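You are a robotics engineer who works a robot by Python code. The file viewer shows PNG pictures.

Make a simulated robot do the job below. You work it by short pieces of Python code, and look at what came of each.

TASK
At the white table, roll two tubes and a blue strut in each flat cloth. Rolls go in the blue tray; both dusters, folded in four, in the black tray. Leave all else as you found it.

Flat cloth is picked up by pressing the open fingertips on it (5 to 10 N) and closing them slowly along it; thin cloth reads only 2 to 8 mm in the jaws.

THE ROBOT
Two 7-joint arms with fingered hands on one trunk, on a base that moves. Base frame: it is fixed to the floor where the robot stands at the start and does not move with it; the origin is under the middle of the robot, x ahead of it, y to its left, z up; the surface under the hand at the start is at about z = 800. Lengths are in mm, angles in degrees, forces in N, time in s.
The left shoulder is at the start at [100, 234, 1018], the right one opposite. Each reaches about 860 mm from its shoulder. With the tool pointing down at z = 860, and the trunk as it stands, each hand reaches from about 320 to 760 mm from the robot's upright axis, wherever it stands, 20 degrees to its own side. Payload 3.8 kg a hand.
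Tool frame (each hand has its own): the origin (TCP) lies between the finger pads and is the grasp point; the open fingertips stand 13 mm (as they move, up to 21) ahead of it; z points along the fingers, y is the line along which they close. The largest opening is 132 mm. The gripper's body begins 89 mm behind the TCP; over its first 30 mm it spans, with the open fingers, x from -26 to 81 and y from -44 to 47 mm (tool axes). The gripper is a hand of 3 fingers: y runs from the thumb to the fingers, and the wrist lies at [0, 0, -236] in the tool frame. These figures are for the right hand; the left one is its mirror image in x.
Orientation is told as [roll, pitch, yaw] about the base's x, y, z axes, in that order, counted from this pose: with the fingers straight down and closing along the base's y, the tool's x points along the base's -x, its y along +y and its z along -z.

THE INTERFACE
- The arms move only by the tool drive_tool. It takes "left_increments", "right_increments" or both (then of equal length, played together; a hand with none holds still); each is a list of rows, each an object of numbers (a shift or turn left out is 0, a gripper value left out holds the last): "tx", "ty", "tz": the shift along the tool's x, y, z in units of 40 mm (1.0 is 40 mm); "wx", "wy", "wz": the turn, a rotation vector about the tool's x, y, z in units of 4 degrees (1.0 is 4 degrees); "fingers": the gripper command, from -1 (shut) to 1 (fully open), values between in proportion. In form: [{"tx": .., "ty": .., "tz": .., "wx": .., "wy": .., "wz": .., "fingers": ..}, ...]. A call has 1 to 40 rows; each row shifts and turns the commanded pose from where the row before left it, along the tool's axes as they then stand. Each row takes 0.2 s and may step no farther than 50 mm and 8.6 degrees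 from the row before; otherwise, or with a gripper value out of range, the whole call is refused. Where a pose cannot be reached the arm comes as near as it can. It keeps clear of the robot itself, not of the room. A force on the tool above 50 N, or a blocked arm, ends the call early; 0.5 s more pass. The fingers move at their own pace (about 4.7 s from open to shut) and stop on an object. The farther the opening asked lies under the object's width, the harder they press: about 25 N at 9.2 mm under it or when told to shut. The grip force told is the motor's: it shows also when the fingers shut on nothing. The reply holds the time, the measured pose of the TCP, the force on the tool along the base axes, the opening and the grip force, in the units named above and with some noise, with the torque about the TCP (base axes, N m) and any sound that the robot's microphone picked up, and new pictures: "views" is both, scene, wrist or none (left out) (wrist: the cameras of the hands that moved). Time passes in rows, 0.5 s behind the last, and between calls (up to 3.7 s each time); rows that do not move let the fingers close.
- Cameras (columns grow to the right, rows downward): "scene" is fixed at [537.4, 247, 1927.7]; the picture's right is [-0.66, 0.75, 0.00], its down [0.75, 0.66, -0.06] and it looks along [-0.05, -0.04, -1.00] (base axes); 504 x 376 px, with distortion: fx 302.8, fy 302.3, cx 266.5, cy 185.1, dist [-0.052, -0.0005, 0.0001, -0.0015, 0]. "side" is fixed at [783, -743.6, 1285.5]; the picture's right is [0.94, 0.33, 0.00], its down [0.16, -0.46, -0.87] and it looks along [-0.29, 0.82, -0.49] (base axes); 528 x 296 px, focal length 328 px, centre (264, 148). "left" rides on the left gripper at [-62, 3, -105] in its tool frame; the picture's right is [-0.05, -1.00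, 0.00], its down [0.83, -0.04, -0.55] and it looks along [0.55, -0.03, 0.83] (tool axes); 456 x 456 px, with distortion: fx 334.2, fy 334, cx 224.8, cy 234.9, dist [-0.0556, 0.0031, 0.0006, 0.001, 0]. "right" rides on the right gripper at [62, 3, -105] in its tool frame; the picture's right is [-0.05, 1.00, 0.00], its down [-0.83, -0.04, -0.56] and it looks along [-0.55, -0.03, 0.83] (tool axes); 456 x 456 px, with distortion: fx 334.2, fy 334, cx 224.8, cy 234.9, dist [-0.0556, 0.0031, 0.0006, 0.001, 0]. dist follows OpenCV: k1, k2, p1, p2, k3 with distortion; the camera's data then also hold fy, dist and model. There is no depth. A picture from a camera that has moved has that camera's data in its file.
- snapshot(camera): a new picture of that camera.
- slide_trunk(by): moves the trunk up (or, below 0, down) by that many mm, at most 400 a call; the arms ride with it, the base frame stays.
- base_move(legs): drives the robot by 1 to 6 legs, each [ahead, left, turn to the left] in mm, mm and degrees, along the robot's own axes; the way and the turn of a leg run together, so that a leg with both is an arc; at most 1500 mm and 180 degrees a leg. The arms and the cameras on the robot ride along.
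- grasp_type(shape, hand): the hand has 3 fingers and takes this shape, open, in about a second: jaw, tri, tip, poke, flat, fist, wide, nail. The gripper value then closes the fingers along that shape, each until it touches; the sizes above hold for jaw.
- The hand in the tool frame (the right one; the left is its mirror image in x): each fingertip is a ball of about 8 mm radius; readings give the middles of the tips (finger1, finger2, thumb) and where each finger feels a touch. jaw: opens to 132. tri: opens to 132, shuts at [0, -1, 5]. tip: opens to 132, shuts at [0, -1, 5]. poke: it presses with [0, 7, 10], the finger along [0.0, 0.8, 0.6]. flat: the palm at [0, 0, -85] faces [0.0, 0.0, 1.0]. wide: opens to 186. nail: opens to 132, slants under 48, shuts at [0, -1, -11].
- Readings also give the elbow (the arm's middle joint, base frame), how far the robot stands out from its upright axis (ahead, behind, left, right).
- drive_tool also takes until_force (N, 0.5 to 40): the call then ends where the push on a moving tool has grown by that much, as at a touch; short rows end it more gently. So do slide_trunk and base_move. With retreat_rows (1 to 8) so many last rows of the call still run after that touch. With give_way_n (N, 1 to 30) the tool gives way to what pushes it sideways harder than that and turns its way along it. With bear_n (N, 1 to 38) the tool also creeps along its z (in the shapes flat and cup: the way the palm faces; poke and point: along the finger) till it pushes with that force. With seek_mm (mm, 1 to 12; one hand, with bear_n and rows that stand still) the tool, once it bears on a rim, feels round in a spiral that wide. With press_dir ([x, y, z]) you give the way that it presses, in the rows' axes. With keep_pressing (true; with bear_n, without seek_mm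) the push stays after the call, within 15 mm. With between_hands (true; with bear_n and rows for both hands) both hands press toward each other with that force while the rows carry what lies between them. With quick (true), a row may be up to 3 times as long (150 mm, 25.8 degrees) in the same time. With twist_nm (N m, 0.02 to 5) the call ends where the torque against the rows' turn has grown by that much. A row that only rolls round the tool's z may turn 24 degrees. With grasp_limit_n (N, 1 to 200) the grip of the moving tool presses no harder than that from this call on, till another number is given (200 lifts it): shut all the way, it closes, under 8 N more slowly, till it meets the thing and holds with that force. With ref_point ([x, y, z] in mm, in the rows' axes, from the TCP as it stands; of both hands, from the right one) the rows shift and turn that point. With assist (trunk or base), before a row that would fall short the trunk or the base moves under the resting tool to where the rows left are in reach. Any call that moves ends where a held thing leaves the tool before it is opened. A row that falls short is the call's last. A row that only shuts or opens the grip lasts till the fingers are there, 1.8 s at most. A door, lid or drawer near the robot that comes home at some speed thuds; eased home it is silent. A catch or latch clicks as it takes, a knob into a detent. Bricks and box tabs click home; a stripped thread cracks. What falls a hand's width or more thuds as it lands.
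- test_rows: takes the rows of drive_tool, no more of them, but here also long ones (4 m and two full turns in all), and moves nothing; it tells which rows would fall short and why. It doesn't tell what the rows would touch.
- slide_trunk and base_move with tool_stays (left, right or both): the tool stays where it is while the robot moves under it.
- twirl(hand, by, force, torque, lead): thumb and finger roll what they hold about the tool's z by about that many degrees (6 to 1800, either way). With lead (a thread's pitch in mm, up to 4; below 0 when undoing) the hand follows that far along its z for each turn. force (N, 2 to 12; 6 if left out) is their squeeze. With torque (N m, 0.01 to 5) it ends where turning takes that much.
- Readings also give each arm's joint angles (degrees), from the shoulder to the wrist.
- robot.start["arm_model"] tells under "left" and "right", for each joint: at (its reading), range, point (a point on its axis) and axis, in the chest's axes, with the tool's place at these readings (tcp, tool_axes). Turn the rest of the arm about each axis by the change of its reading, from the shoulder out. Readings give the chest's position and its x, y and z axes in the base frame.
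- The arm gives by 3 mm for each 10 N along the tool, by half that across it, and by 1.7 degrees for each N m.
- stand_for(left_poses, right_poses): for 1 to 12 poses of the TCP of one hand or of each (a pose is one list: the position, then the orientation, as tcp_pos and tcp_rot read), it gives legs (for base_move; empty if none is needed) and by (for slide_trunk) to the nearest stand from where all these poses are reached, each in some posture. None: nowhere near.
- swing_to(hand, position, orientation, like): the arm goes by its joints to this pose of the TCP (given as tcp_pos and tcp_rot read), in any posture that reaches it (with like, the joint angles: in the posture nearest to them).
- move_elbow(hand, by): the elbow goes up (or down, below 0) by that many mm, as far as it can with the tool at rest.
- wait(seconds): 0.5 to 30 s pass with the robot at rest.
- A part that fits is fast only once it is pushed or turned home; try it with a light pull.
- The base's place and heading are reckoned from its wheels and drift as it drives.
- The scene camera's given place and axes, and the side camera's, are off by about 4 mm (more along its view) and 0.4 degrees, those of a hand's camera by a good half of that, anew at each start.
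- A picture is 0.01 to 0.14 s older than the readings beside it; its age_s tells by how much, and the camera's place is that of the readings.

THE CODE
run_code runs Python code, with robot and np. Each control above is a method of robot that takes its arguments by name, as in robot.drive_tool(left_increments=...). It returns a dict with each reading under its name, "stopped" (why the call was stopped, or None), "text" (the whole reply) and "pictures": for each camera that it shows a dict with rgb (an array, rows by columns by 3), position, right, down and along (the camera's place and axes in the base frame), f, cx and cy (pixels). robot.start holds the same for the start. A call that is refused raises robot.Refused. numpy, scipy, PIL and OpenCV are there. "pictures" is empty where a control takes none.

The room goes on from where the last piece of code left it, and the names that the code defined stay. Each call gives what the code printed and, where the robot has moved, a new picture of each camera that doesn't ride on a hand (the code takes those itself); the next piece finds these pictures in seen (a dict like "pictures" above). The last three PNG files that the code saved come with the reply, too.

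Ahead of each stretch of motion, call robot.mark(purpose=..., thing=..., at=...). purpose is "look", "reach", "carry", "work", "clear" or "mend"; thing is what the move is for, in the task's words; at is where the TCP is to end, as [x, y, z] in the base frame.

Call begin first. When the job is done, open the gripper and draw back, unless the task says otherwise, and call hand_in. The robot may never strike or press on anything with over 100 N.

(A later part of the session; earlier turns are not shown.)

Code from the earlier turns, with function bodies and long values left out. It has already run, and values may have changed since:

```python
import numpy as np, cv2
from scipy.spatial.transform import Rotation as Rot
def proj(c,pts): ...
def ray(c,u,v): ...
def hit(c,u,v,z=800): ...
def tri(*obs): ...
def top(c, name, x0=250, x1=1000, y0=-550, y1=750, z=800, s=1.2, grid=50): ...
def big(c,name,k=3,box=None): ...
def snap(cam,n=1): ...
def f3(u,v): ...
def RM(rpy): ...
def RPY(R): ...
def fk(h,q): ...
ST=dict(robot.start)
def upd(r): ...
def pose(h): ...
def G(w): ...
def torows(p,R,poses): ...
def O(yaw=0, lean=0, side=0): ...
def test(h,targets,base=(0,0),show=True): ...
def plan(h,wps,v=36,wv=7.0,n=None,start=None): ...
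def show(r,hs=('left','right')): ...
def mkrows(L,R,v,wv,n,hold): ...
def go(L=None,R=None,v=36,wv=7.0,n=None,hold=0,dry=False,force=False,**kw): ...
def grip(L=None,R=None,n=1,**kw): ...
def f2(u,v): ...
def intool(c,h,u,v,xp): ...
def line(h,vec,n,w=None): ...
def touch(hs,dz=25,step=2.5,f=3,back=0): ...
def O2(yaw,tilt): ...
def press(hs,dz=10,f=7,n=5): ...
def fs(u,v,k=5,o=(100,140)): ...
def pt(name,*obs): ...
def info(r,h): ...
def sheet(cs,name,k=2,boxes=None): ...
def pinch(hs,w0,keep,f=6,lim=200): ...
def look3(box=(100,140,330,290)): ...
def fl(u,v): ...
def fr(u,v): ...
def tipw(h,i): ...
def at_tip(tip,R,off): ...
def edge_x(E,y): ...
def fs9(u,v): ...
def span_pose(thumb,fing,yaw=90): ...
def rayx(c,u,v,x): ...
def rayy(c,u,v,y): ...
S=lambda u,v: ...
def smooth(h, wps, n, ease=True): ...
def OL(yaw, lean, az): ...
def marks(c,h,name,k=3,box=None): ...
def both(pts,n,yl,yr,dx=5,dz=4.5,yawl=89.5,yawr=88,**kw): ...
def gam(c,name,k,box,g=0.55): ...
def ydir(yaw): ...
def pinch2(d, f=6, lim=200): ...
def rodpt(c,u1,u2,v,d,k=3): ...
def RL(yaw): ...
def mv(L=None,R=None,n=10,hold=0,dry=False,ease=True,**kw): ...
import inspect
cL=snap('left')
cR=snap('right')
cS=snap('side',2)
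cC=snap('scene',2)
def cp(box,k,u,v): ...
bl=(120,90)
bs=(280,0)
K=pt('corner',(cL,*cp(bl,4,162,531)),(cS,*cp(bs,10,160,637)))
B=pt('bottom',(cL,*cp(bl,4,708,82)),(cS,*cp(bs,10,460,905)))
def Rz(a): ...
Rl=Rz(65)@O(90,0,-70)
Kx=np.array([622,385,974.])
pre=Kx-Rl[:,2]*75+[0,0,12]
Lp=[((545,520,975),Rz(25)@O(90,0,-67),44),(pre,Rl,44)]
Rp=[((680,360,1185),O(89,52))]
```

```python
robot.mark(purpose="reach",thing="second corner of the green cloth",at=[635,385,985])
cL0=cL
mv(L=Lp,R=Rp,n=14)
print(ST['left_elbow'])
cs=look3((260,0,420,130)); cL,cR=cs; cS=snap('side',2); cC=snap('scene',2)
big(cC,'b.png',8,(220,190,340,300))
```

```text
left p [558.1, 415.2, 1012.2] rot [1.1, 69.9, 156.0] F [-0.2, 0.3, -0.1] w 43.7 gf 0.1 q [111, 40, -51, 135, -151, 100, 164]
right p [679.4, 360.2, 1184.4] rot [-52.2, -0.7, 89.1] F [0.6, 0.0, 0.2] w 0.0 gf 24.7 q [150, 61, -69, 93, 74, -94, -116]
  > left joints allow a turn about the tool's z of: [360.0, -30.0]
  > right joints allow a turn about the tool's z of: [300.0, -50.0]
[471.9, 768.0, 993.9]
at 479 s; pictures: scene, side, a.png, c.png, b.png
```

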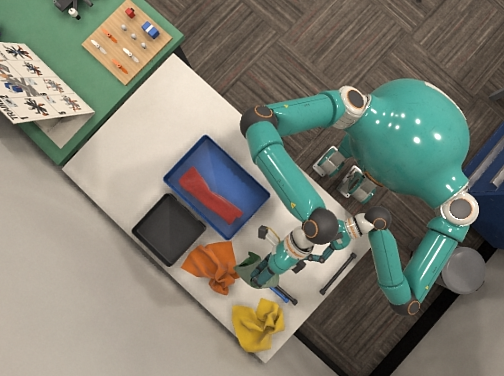

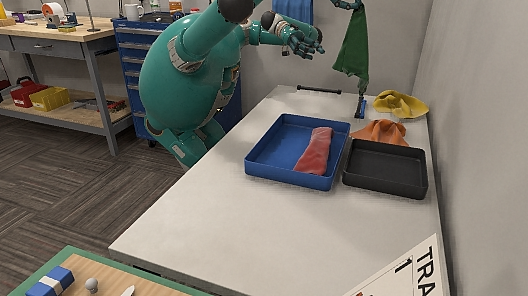

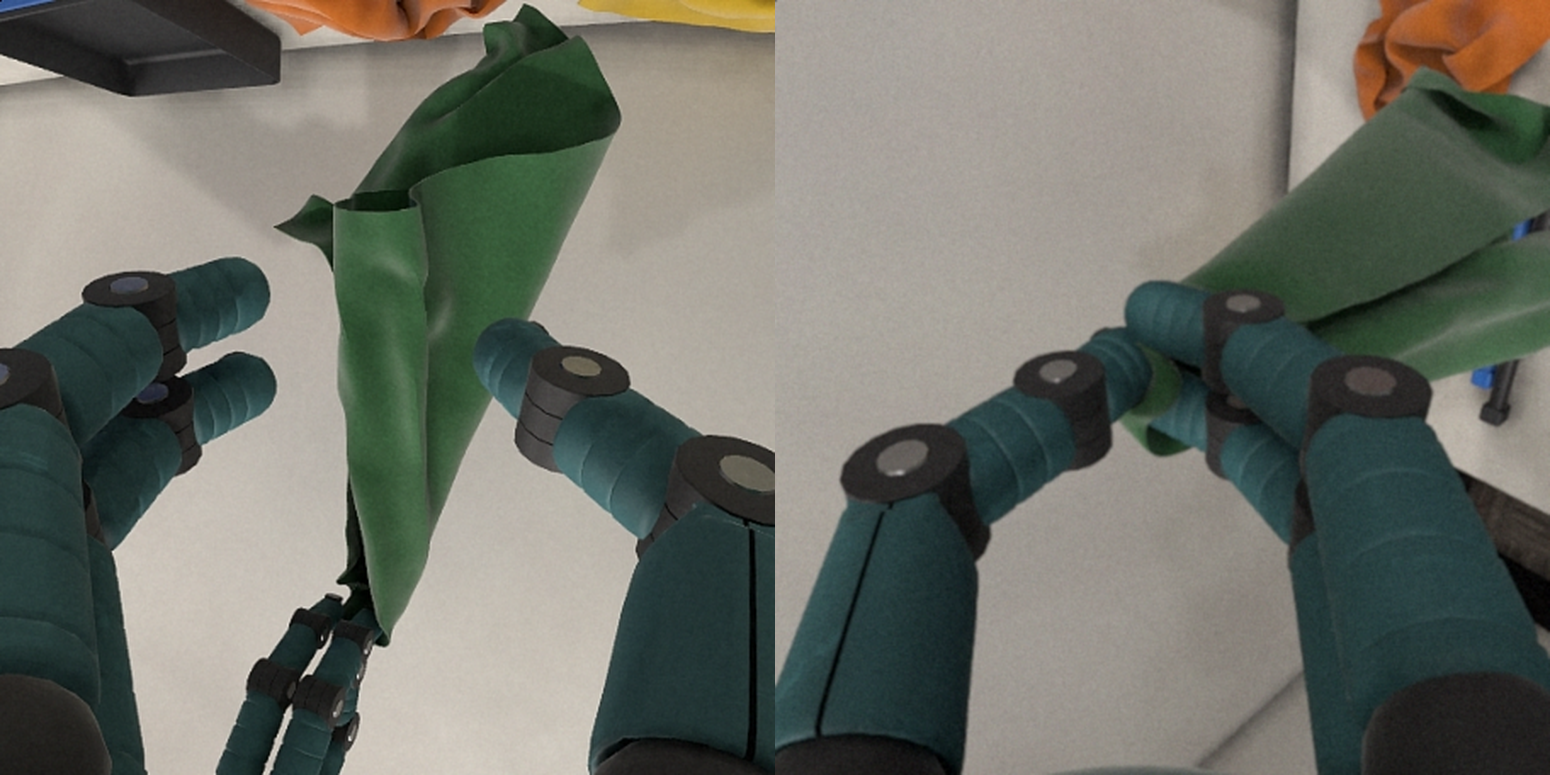

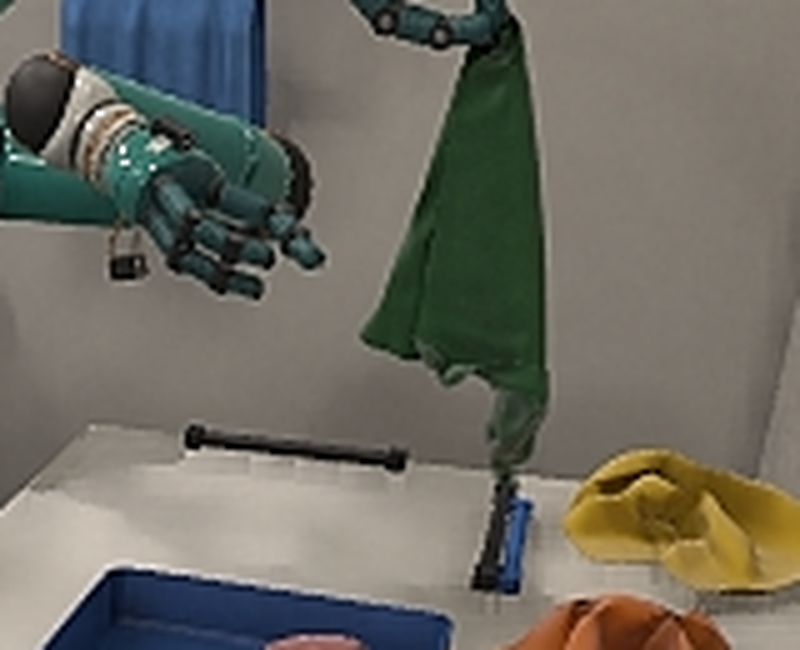

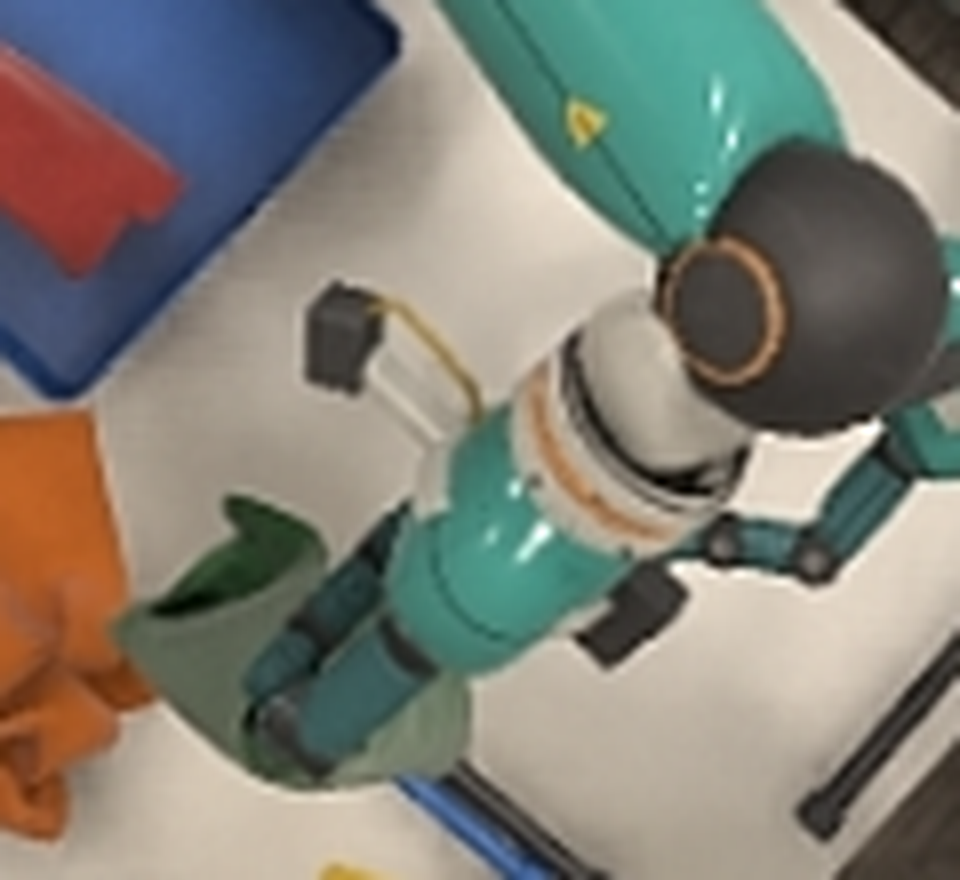

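```python
gam(cL,'a.png',8,(150,80,300,230),0.6)
off=pose('right')[0]-np.array([550.2,364.7,1185.5])
c0=dict(cL0); c0['position']=cL0['position']+off
for nm,uv in [('a',(337,207)),('b',(380,211)),('c',(420,207))]:
    K=pt(nm,(c0,*cp(bl,4,162,531)),(cL,*fl(*uv)))
    print('   dist to right',np.linalg.norm(K-pose('right')[0]).round())
B=pt('bottom',(c0,*cp(bl,4,708,82)),(cL,*fl(527,5))); print(np.linalg.norm(B-pose('right')[0]))
F=pt('fold',(c0,*cp(bl,4,625,295)),(cL,*fl(620,125)))
```

```text
a [619.6 369.1 973.9] [1.7 1.7]
   dist to right 219.0
b [622.1 383.3 973.4] [0.5 0.5]
   dist to right 220.0
c [624.2 396.1 971.8] [0.6 0.6]
   dist to right 223.0
bottom [744.1 397.4 865.6] [0.2 0.2]
327.3941251526166
fold [720.8 446.8 921.5] [4.4 4.4]
at 479 s; pictures: a.png
```

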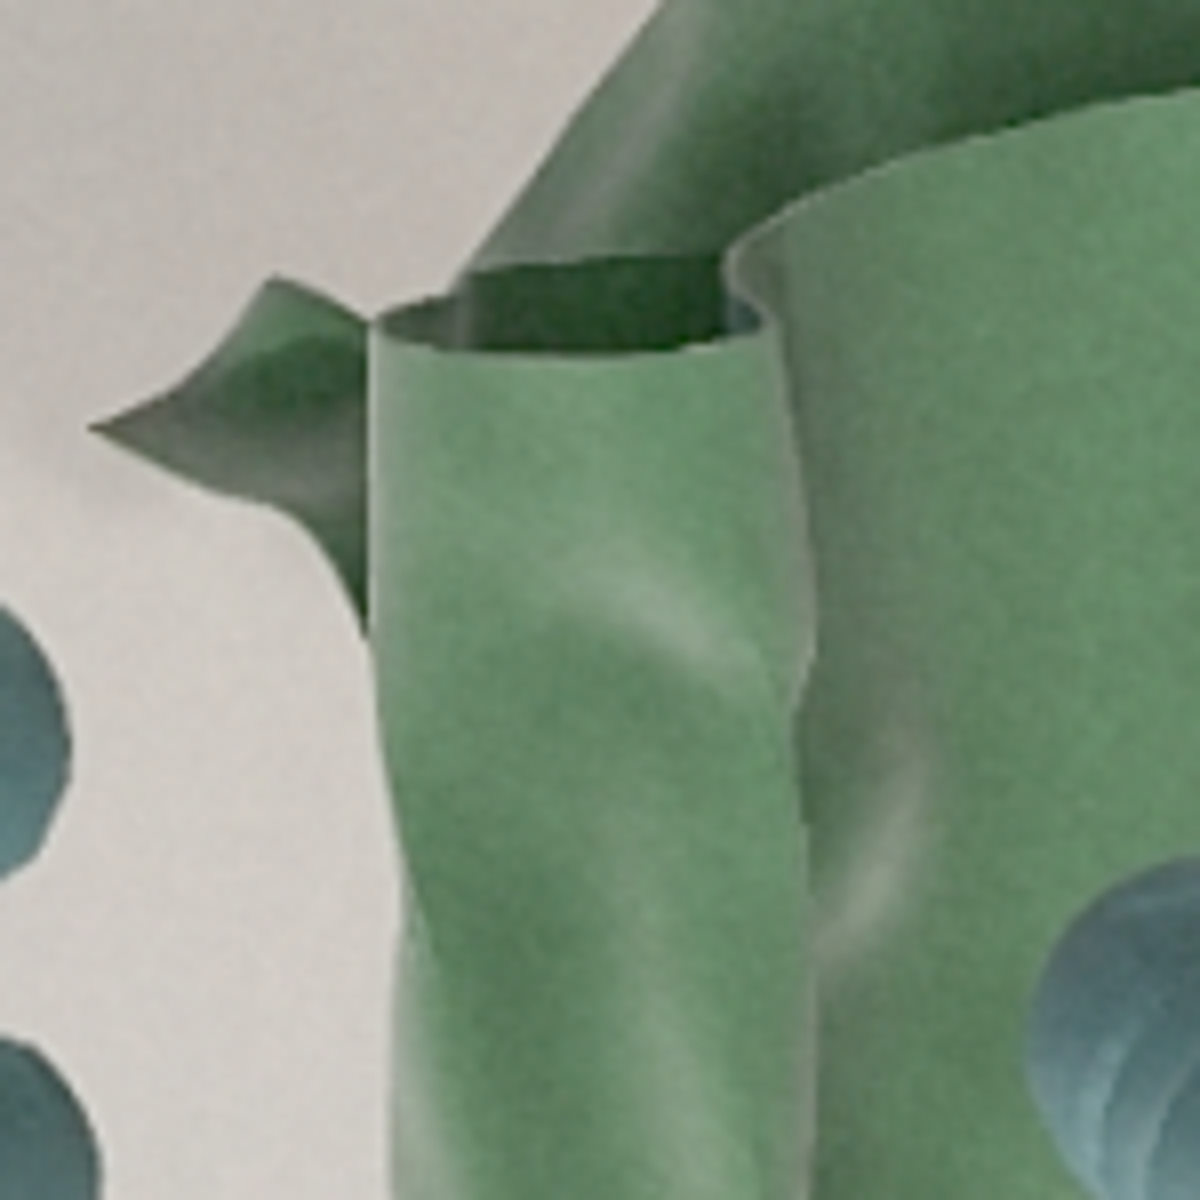

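```python
gam(cS,'a.png',14,(325,45,385,105),0.6); gam(cC,'b.png',20,(228,245,270,285),0.7); gam(cR,'c.png',6,(330,20,456,150),0.6)
T=pt('tip L+scene',(cL,*fl(275,227)),(cC,*cp((220,190),8,228,497)))
print(np.round((proj(cS,T)-(325,45)+.5)*14),proj(cR,T),np.linalg.norm(T-pose('right')[0]))
```

```text
tip L+scene [686.7 301.2 975.6] [2.6 2.6]
[289. 443.] [476.44921578  14.77853067] 217.11523774306698
at 479 s; pictures: a.png, b.png, c.png
```

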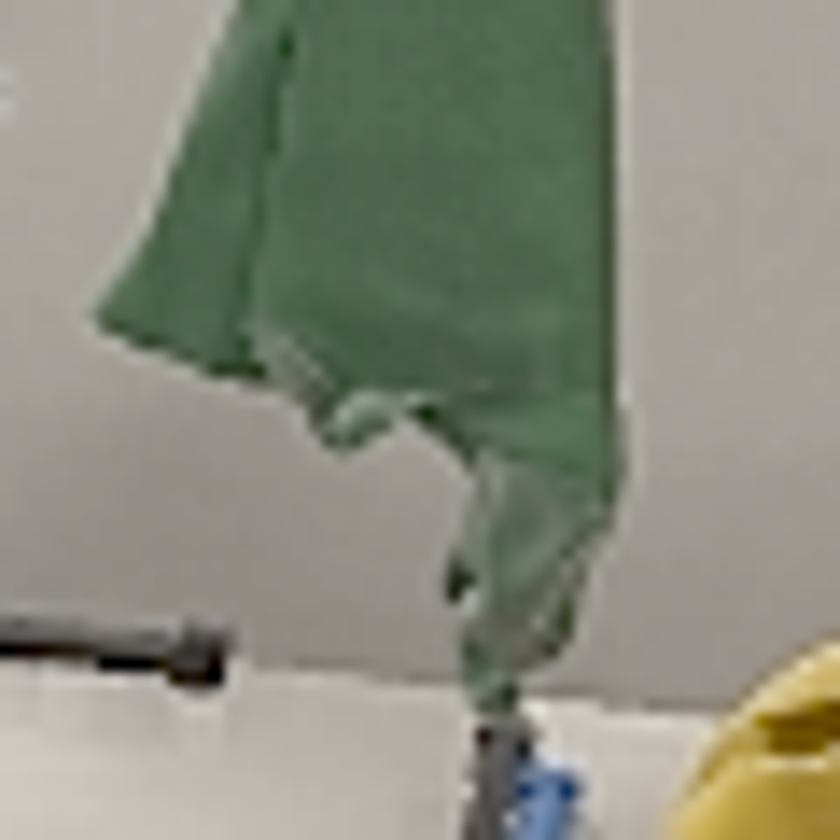

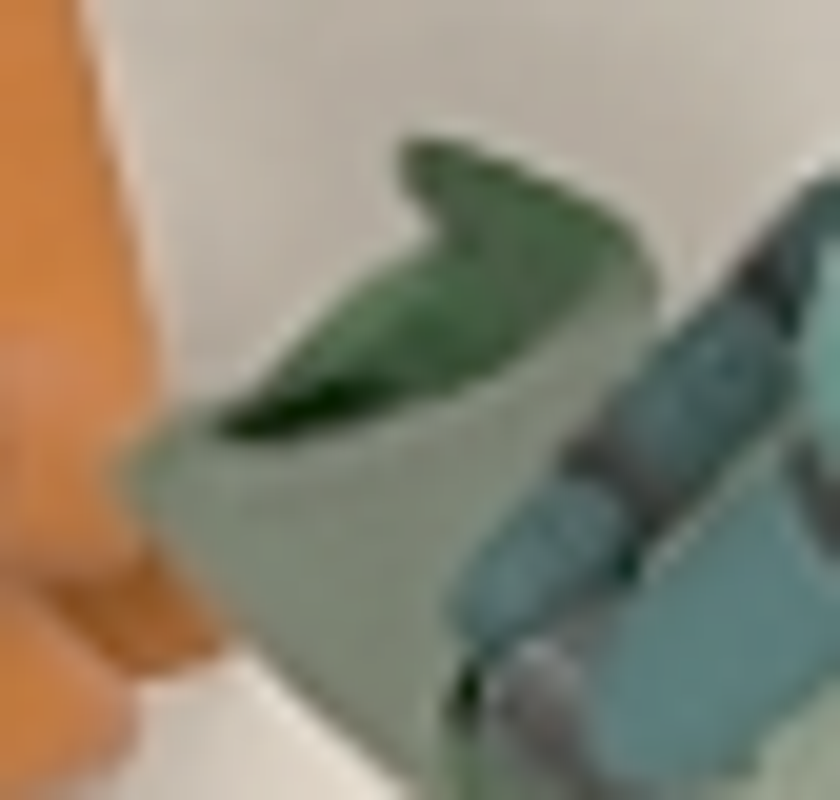

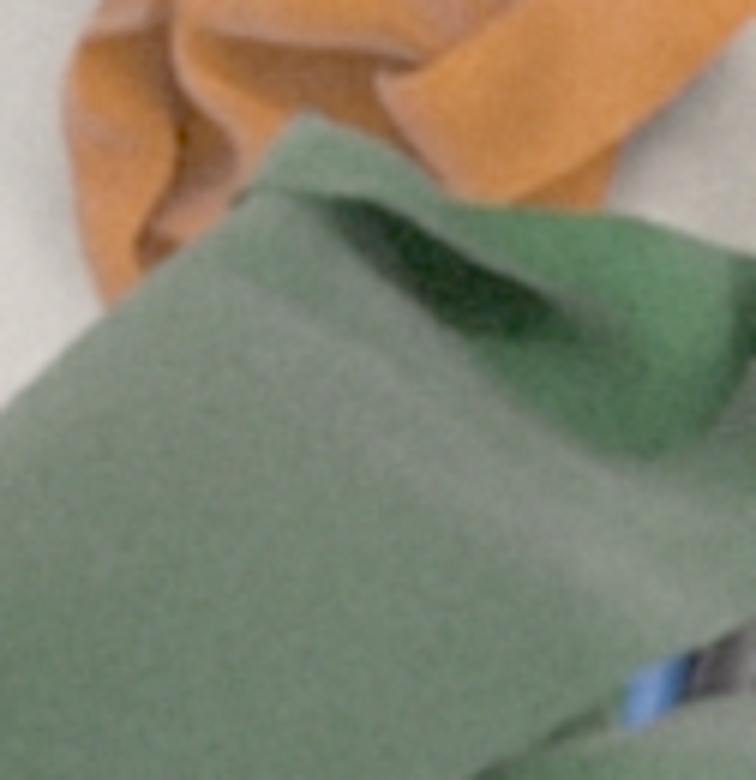

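```python
Rl=Rz(15)@O(90,78)
Tg=np.array([687,301+115+12,976.])
pre=Tg-Rl[:,2]*70
print(pre)
Lp=[(pre,Rl,40)]; Rp=[((680,475,1185),O(89,52))]
mv(L=Lp,R=Rp,n=14,dry=True)
test('left',[(Tg,Rl),((640,540,1190),O(90,52))])
```

```text
[620.86273794 410.27857404 990.55381836]
14 [(5.9, 7.7), (10.2, 0.0)] every row is in reach
at 479 s; pictures: scene, side
```

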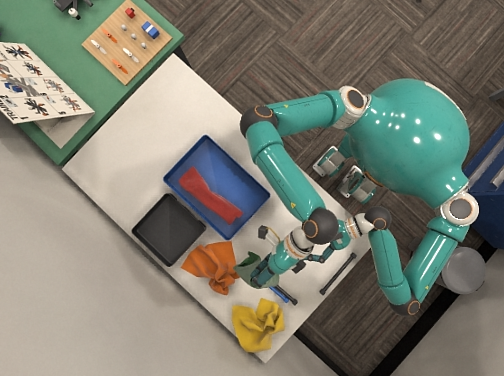

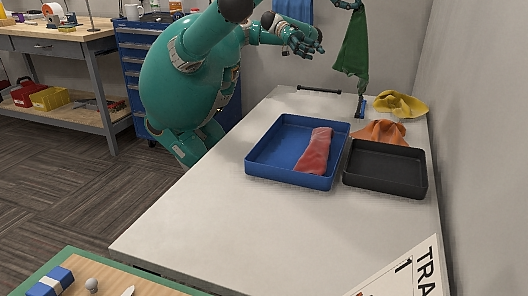

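```python
robot.mark(purpose="reach",thing="free corner of the green cloth",at=[687,428,976])
cL1=cL; pr1=pose('right')[0]
pre=Tg-Rl[:,2]*76
mv(L=[(pre,Rl,40)],R=Rp,n=14)
cs=look3((260,0,420,130)); cL,cR=cs; cS=snap('side',2); cC=snap('scene',2)
big(cC,'b.png',8,(230,200,350,320))
```

```text
left p [615.3, 409.3, 992.2] rot [-78.4, -0.1, 105.3] F [0.1, 0.1, 0.0] w 40.1 gf 0.0 q [150, 22, -99, 105, -131, 110, 124]
right p [680.7, 474.6, 1184.7] rot [-52.1, -0.6, 89.5] F [0.6, -0.4, 0.0] w 0.0 gf 25.2 q [153, 43, -70, 80, 70, -95, -112]
  > left joints allow a turn about the tool's z of: [310.0, -50.0]
  > right joints allow a turn about the tool's z of: [290.0, -60.0]
at 485 s; pictures: scene, side, a.png, c.png, b.png
```

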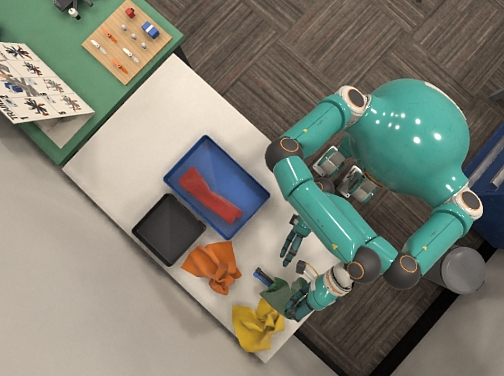

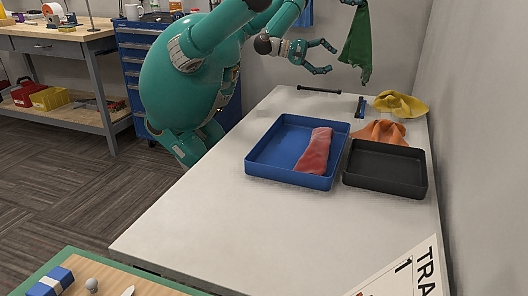

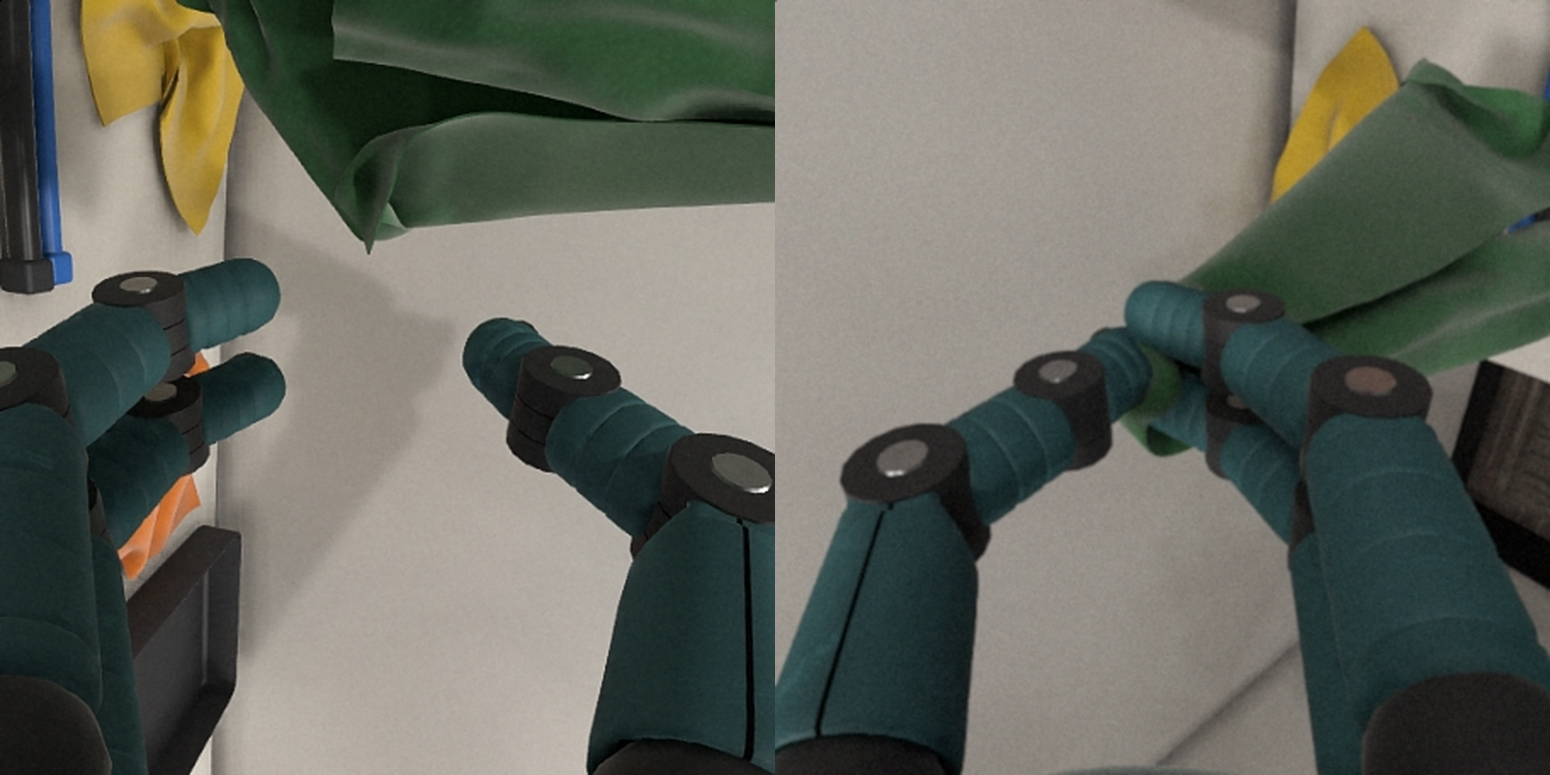

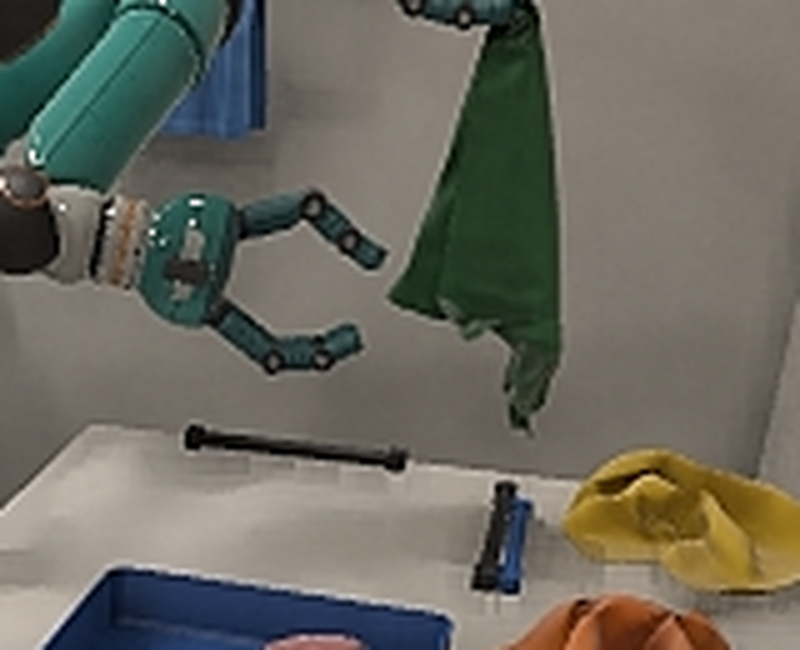

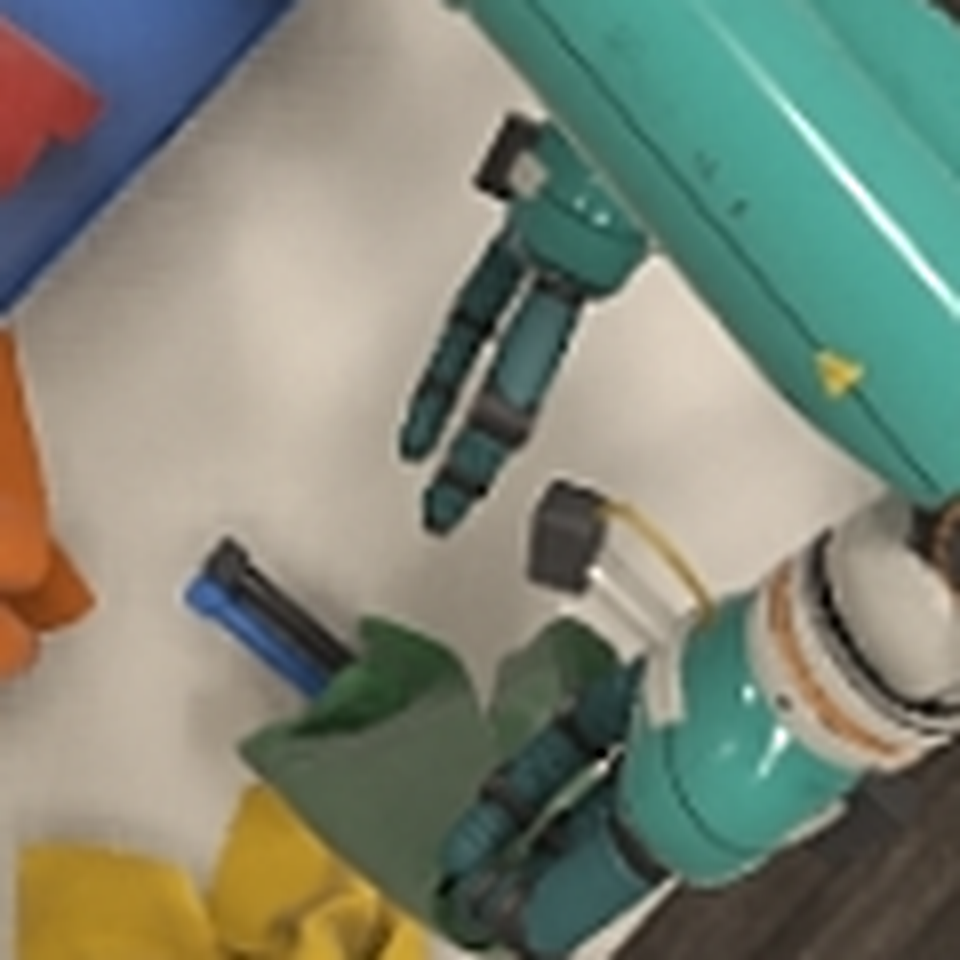

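```python
c1=dict(cL1); c1['position']=cL1['position']+pose('right')[0]-pr1
T=pt('tip',(cL,*fl(369,254)),(c1,*fl(275,227)))
T2=pt('tip',(cL,*fl(369,254)),(cC,*cp((230,200),8,365,617)))
V=pt('low vertex',(cL,*fl(337,190)),(c1,*cp((150,80),8,275,278)))
p,R=pose('left'); print(R.T@(T-p),R.T@(T2-p),R.T@(V-p))
gam(cL,'a.png',12,(180,60,280,160),0.6)
```

```text
tip [664.3 428.8 976.7] [0.1 0.1]
tip [692.  422.8 970.2] [3.9 3.9]
low vertex [668.6 445.3 963.6] [0.9 0.9]
[-5.89982876  4.63667246 54.46702963] [ 7.28045183  5.96859545 80.39269765] [-20.63190988  15.7716536   65.460821  ]
at 485 s; pictures: a.png
```

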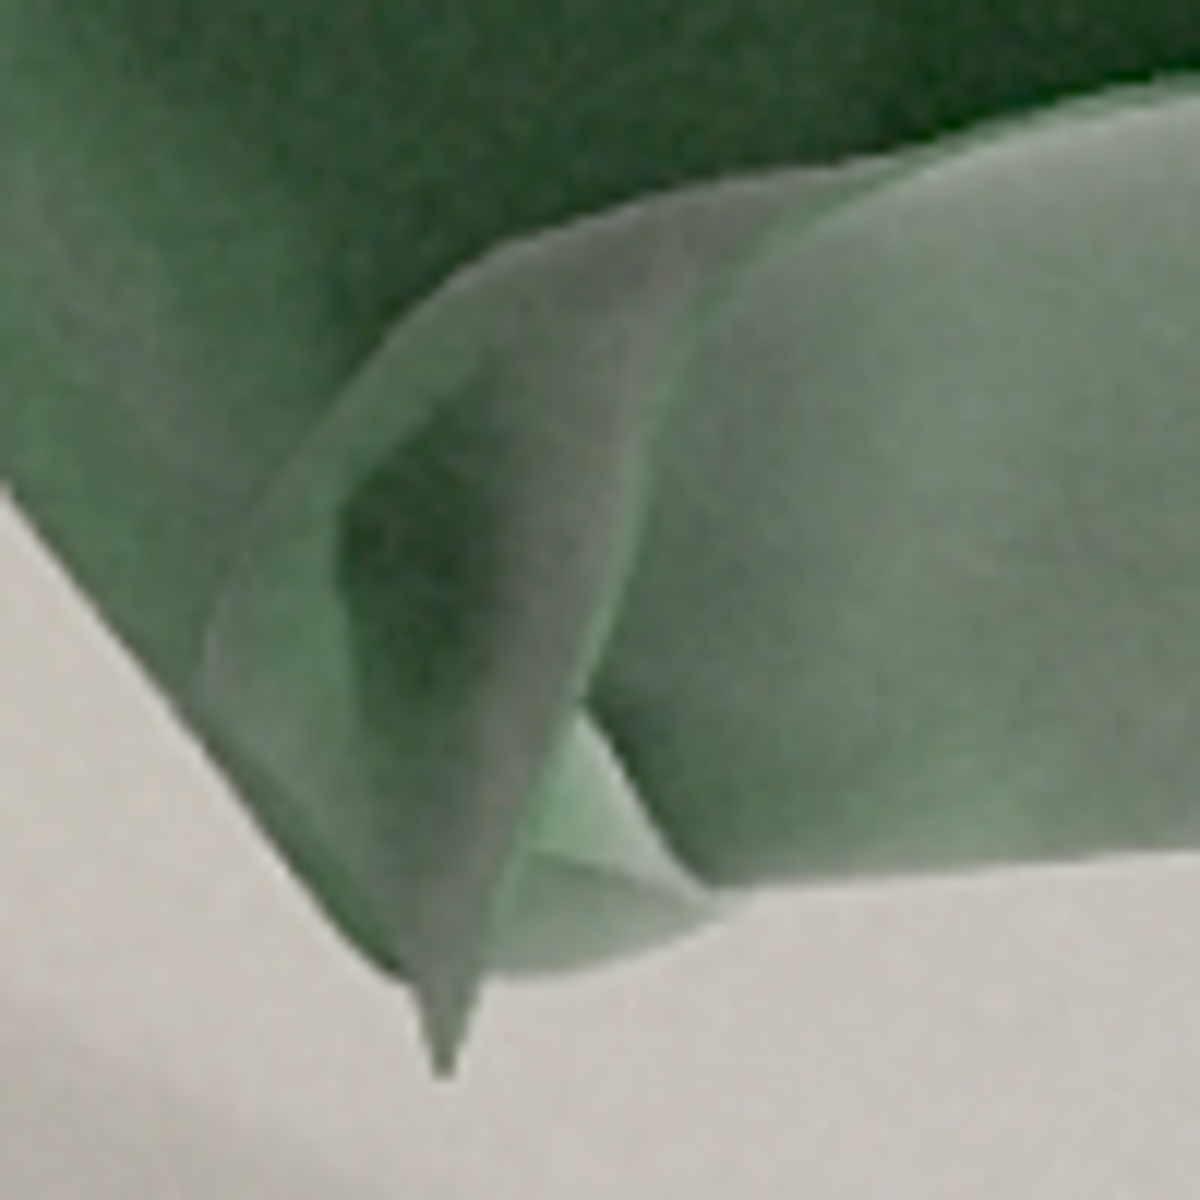

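```python
cC2=dict(cC); cC2['position']=cC['position']+[-13,13,-2]
T2=pt('tip',(cL,*fl(369,254)),(cC2,*cp((230,200),8,365,617)),(c1,*fl(275,227))); print(R.T@(T2-p))
cL2=cL
tg=p+R@np.array([-18,7,66])
mv(L=[(p+R@np.array([-12,6,30]),R,36),(tg,R,34)],n=6)
cs=look3((290,20,400,100)); cL,cR=cs; cC=snap('scene',2)
big(cC,'b.png',12,(250,250,330,330))
```

```text
tip [674.3 427.3 976. ] [1.6 4.1 4.4]
[-1.79435497  3.47754052 63.67491862]
left p [672.0, 442.6, 971.7] rot [-78.3, -0.1, 105.3] F [-0.1, 0.3, -0.1] w 33.2 gf 0.0 q [147, 27, -105, 102, -137, 102, 123]
  > left joints allow a turn about the tool's z of: [310.0, -70.0]
at 486 s; pictures: scene, side, a.png, c.png, b.png
```

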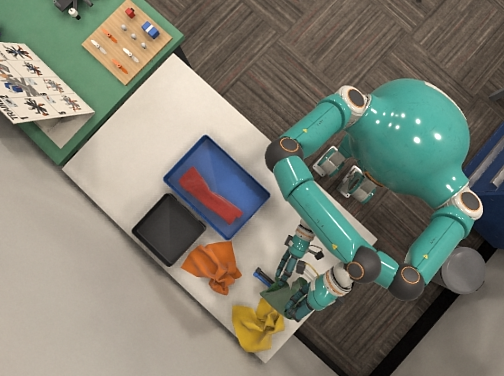

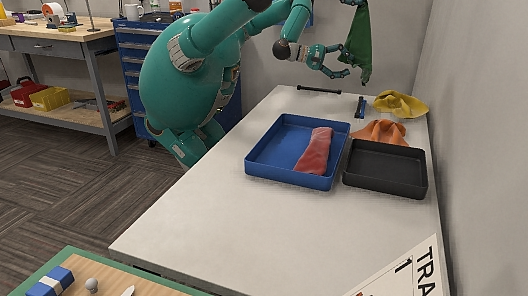

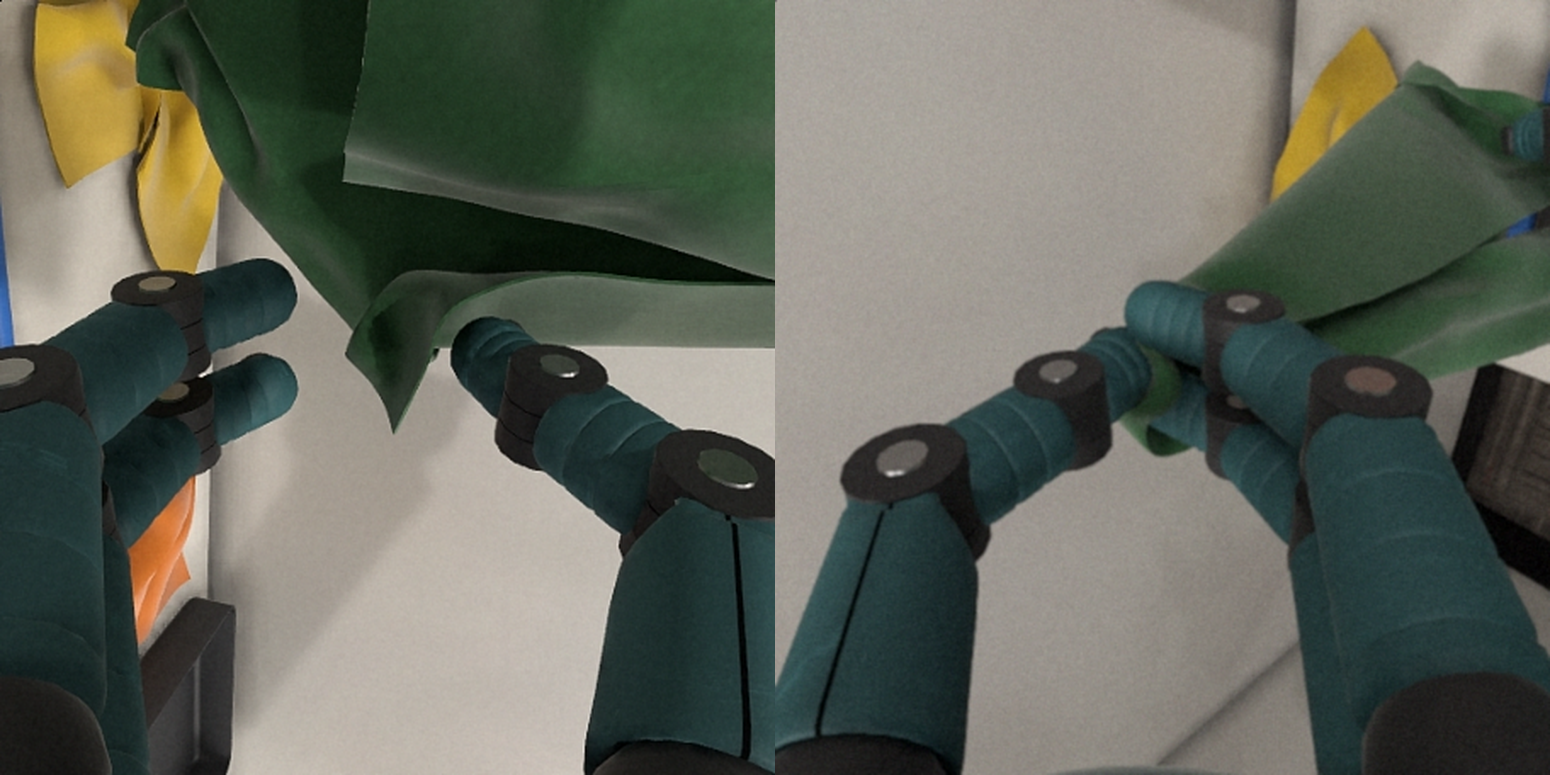

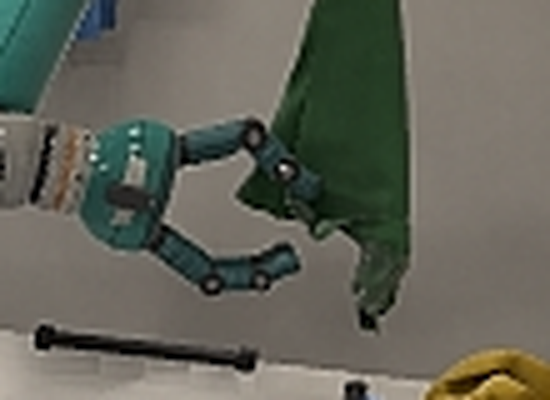

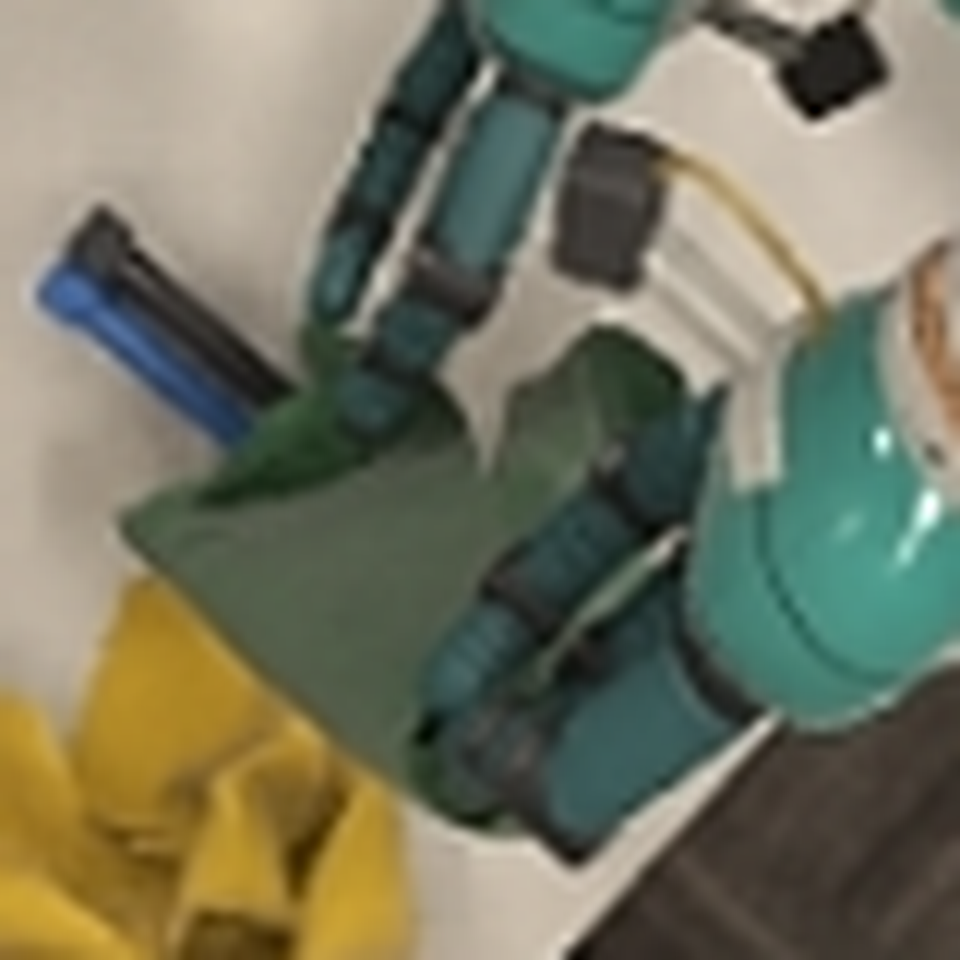

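```python
p,R=pose('left')
T=pt('tip',(cL,*fl(394,433)),(cL2,*fl(369,254)),(c1,*fl(275,227)))
V=pt('low',(cL,*fl(346,355)),(cL2,*fl(337,190)),(c1,*cp((150,80),8,275,278)))
E=pt('edge knee',(cL,*fl(437,325)),(cL2,*fl(397,165)),(c1,*cp((150,80),8,290,512)))
for q in (T,V,E): print((R.T@(q-p)).round(1))
```

```text
tip [665.1 429.6 976.4] [1.9 0.8 1.1]
low [668.7 445.4 963.6] [0.2 0.8 0.9]
edge knee [658.5 454.4 983. ] [2.1 1.2 1.1]
[ 10.7  -2.6 -10.8]
[-3.6  8.4 -0.8]
[-14.9  -9.  -12. ]
at 486 s; pictures: none, as the robot has not moved
```

```python
rows=[{'tx':-3/40,'tz':-4/40,'fingers':G(28)},{'tx':-3/40,'tz':-4/40,'fingers':G(22)}]+[{'fingers':-1}]*5
r=upd(robot.drive_tool(left_increments=rows,grasp_limit_n=200)); show(r,['left']); info(r,'left')
cs=look3((290,20,400,100))
```

```text
left p [662.5, 446.1, 973.6] rot [-78.3, -0.1, 105.2] F [0.1, 0.2, 0.1] w 0.0 gf 24.9 q [148, 28, -104, 105, -136, 103, 124]
  > left joints allow a turn about the tool's z of: [310.0, -60.0]
   tips [[-11.6, -5.3, 2.7], [12.4, -3.3, 2.3], [0.0, 6.5, 0.2]] touch None t 489.9
at 492 s; pictures: scene, side, a.png, c.png
```

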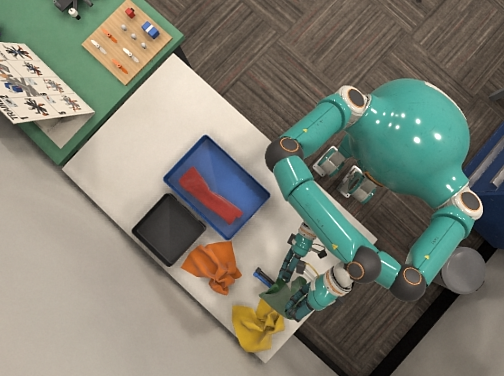

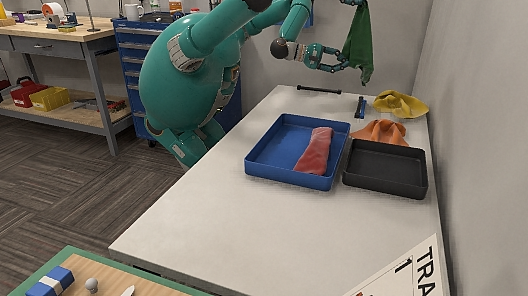

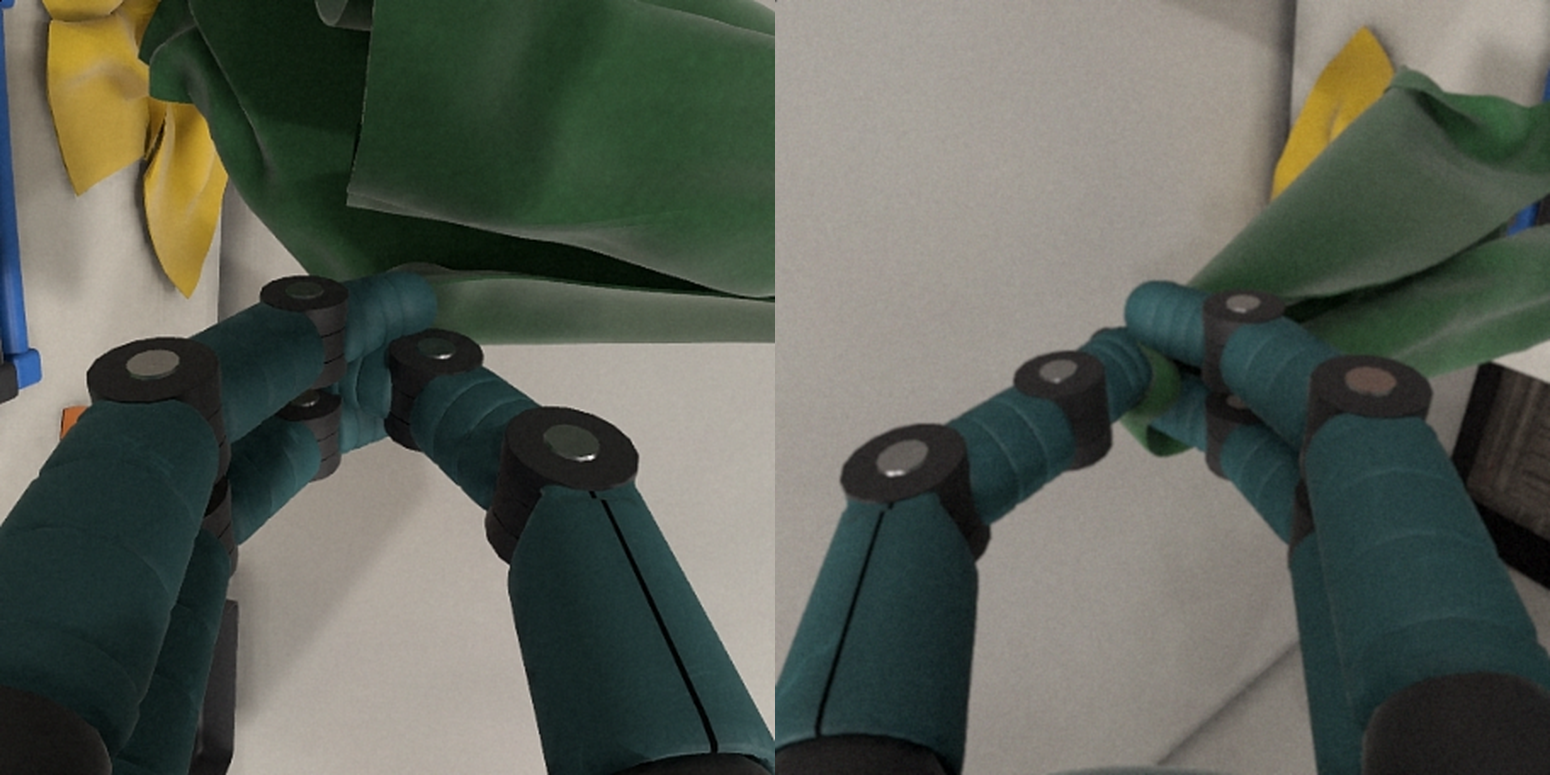

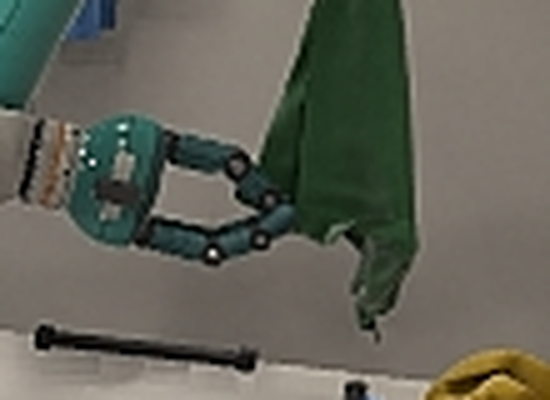

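```python
cL,cR=cs; cC=snap('scene',2); cS=snap('side',2)
gam(cL,'a.png',7,(160,120,320,290),0.55); gam(cC,'b.png',16,(255,262,315,322),0.7); gam(cS,'c.png',14,(320,40,385,100),0.6)
r=upd(robot.wait(seconds=0.5)) if False else None
```

```text
at 494 s; pictures: a.png, b.png, c.png
```

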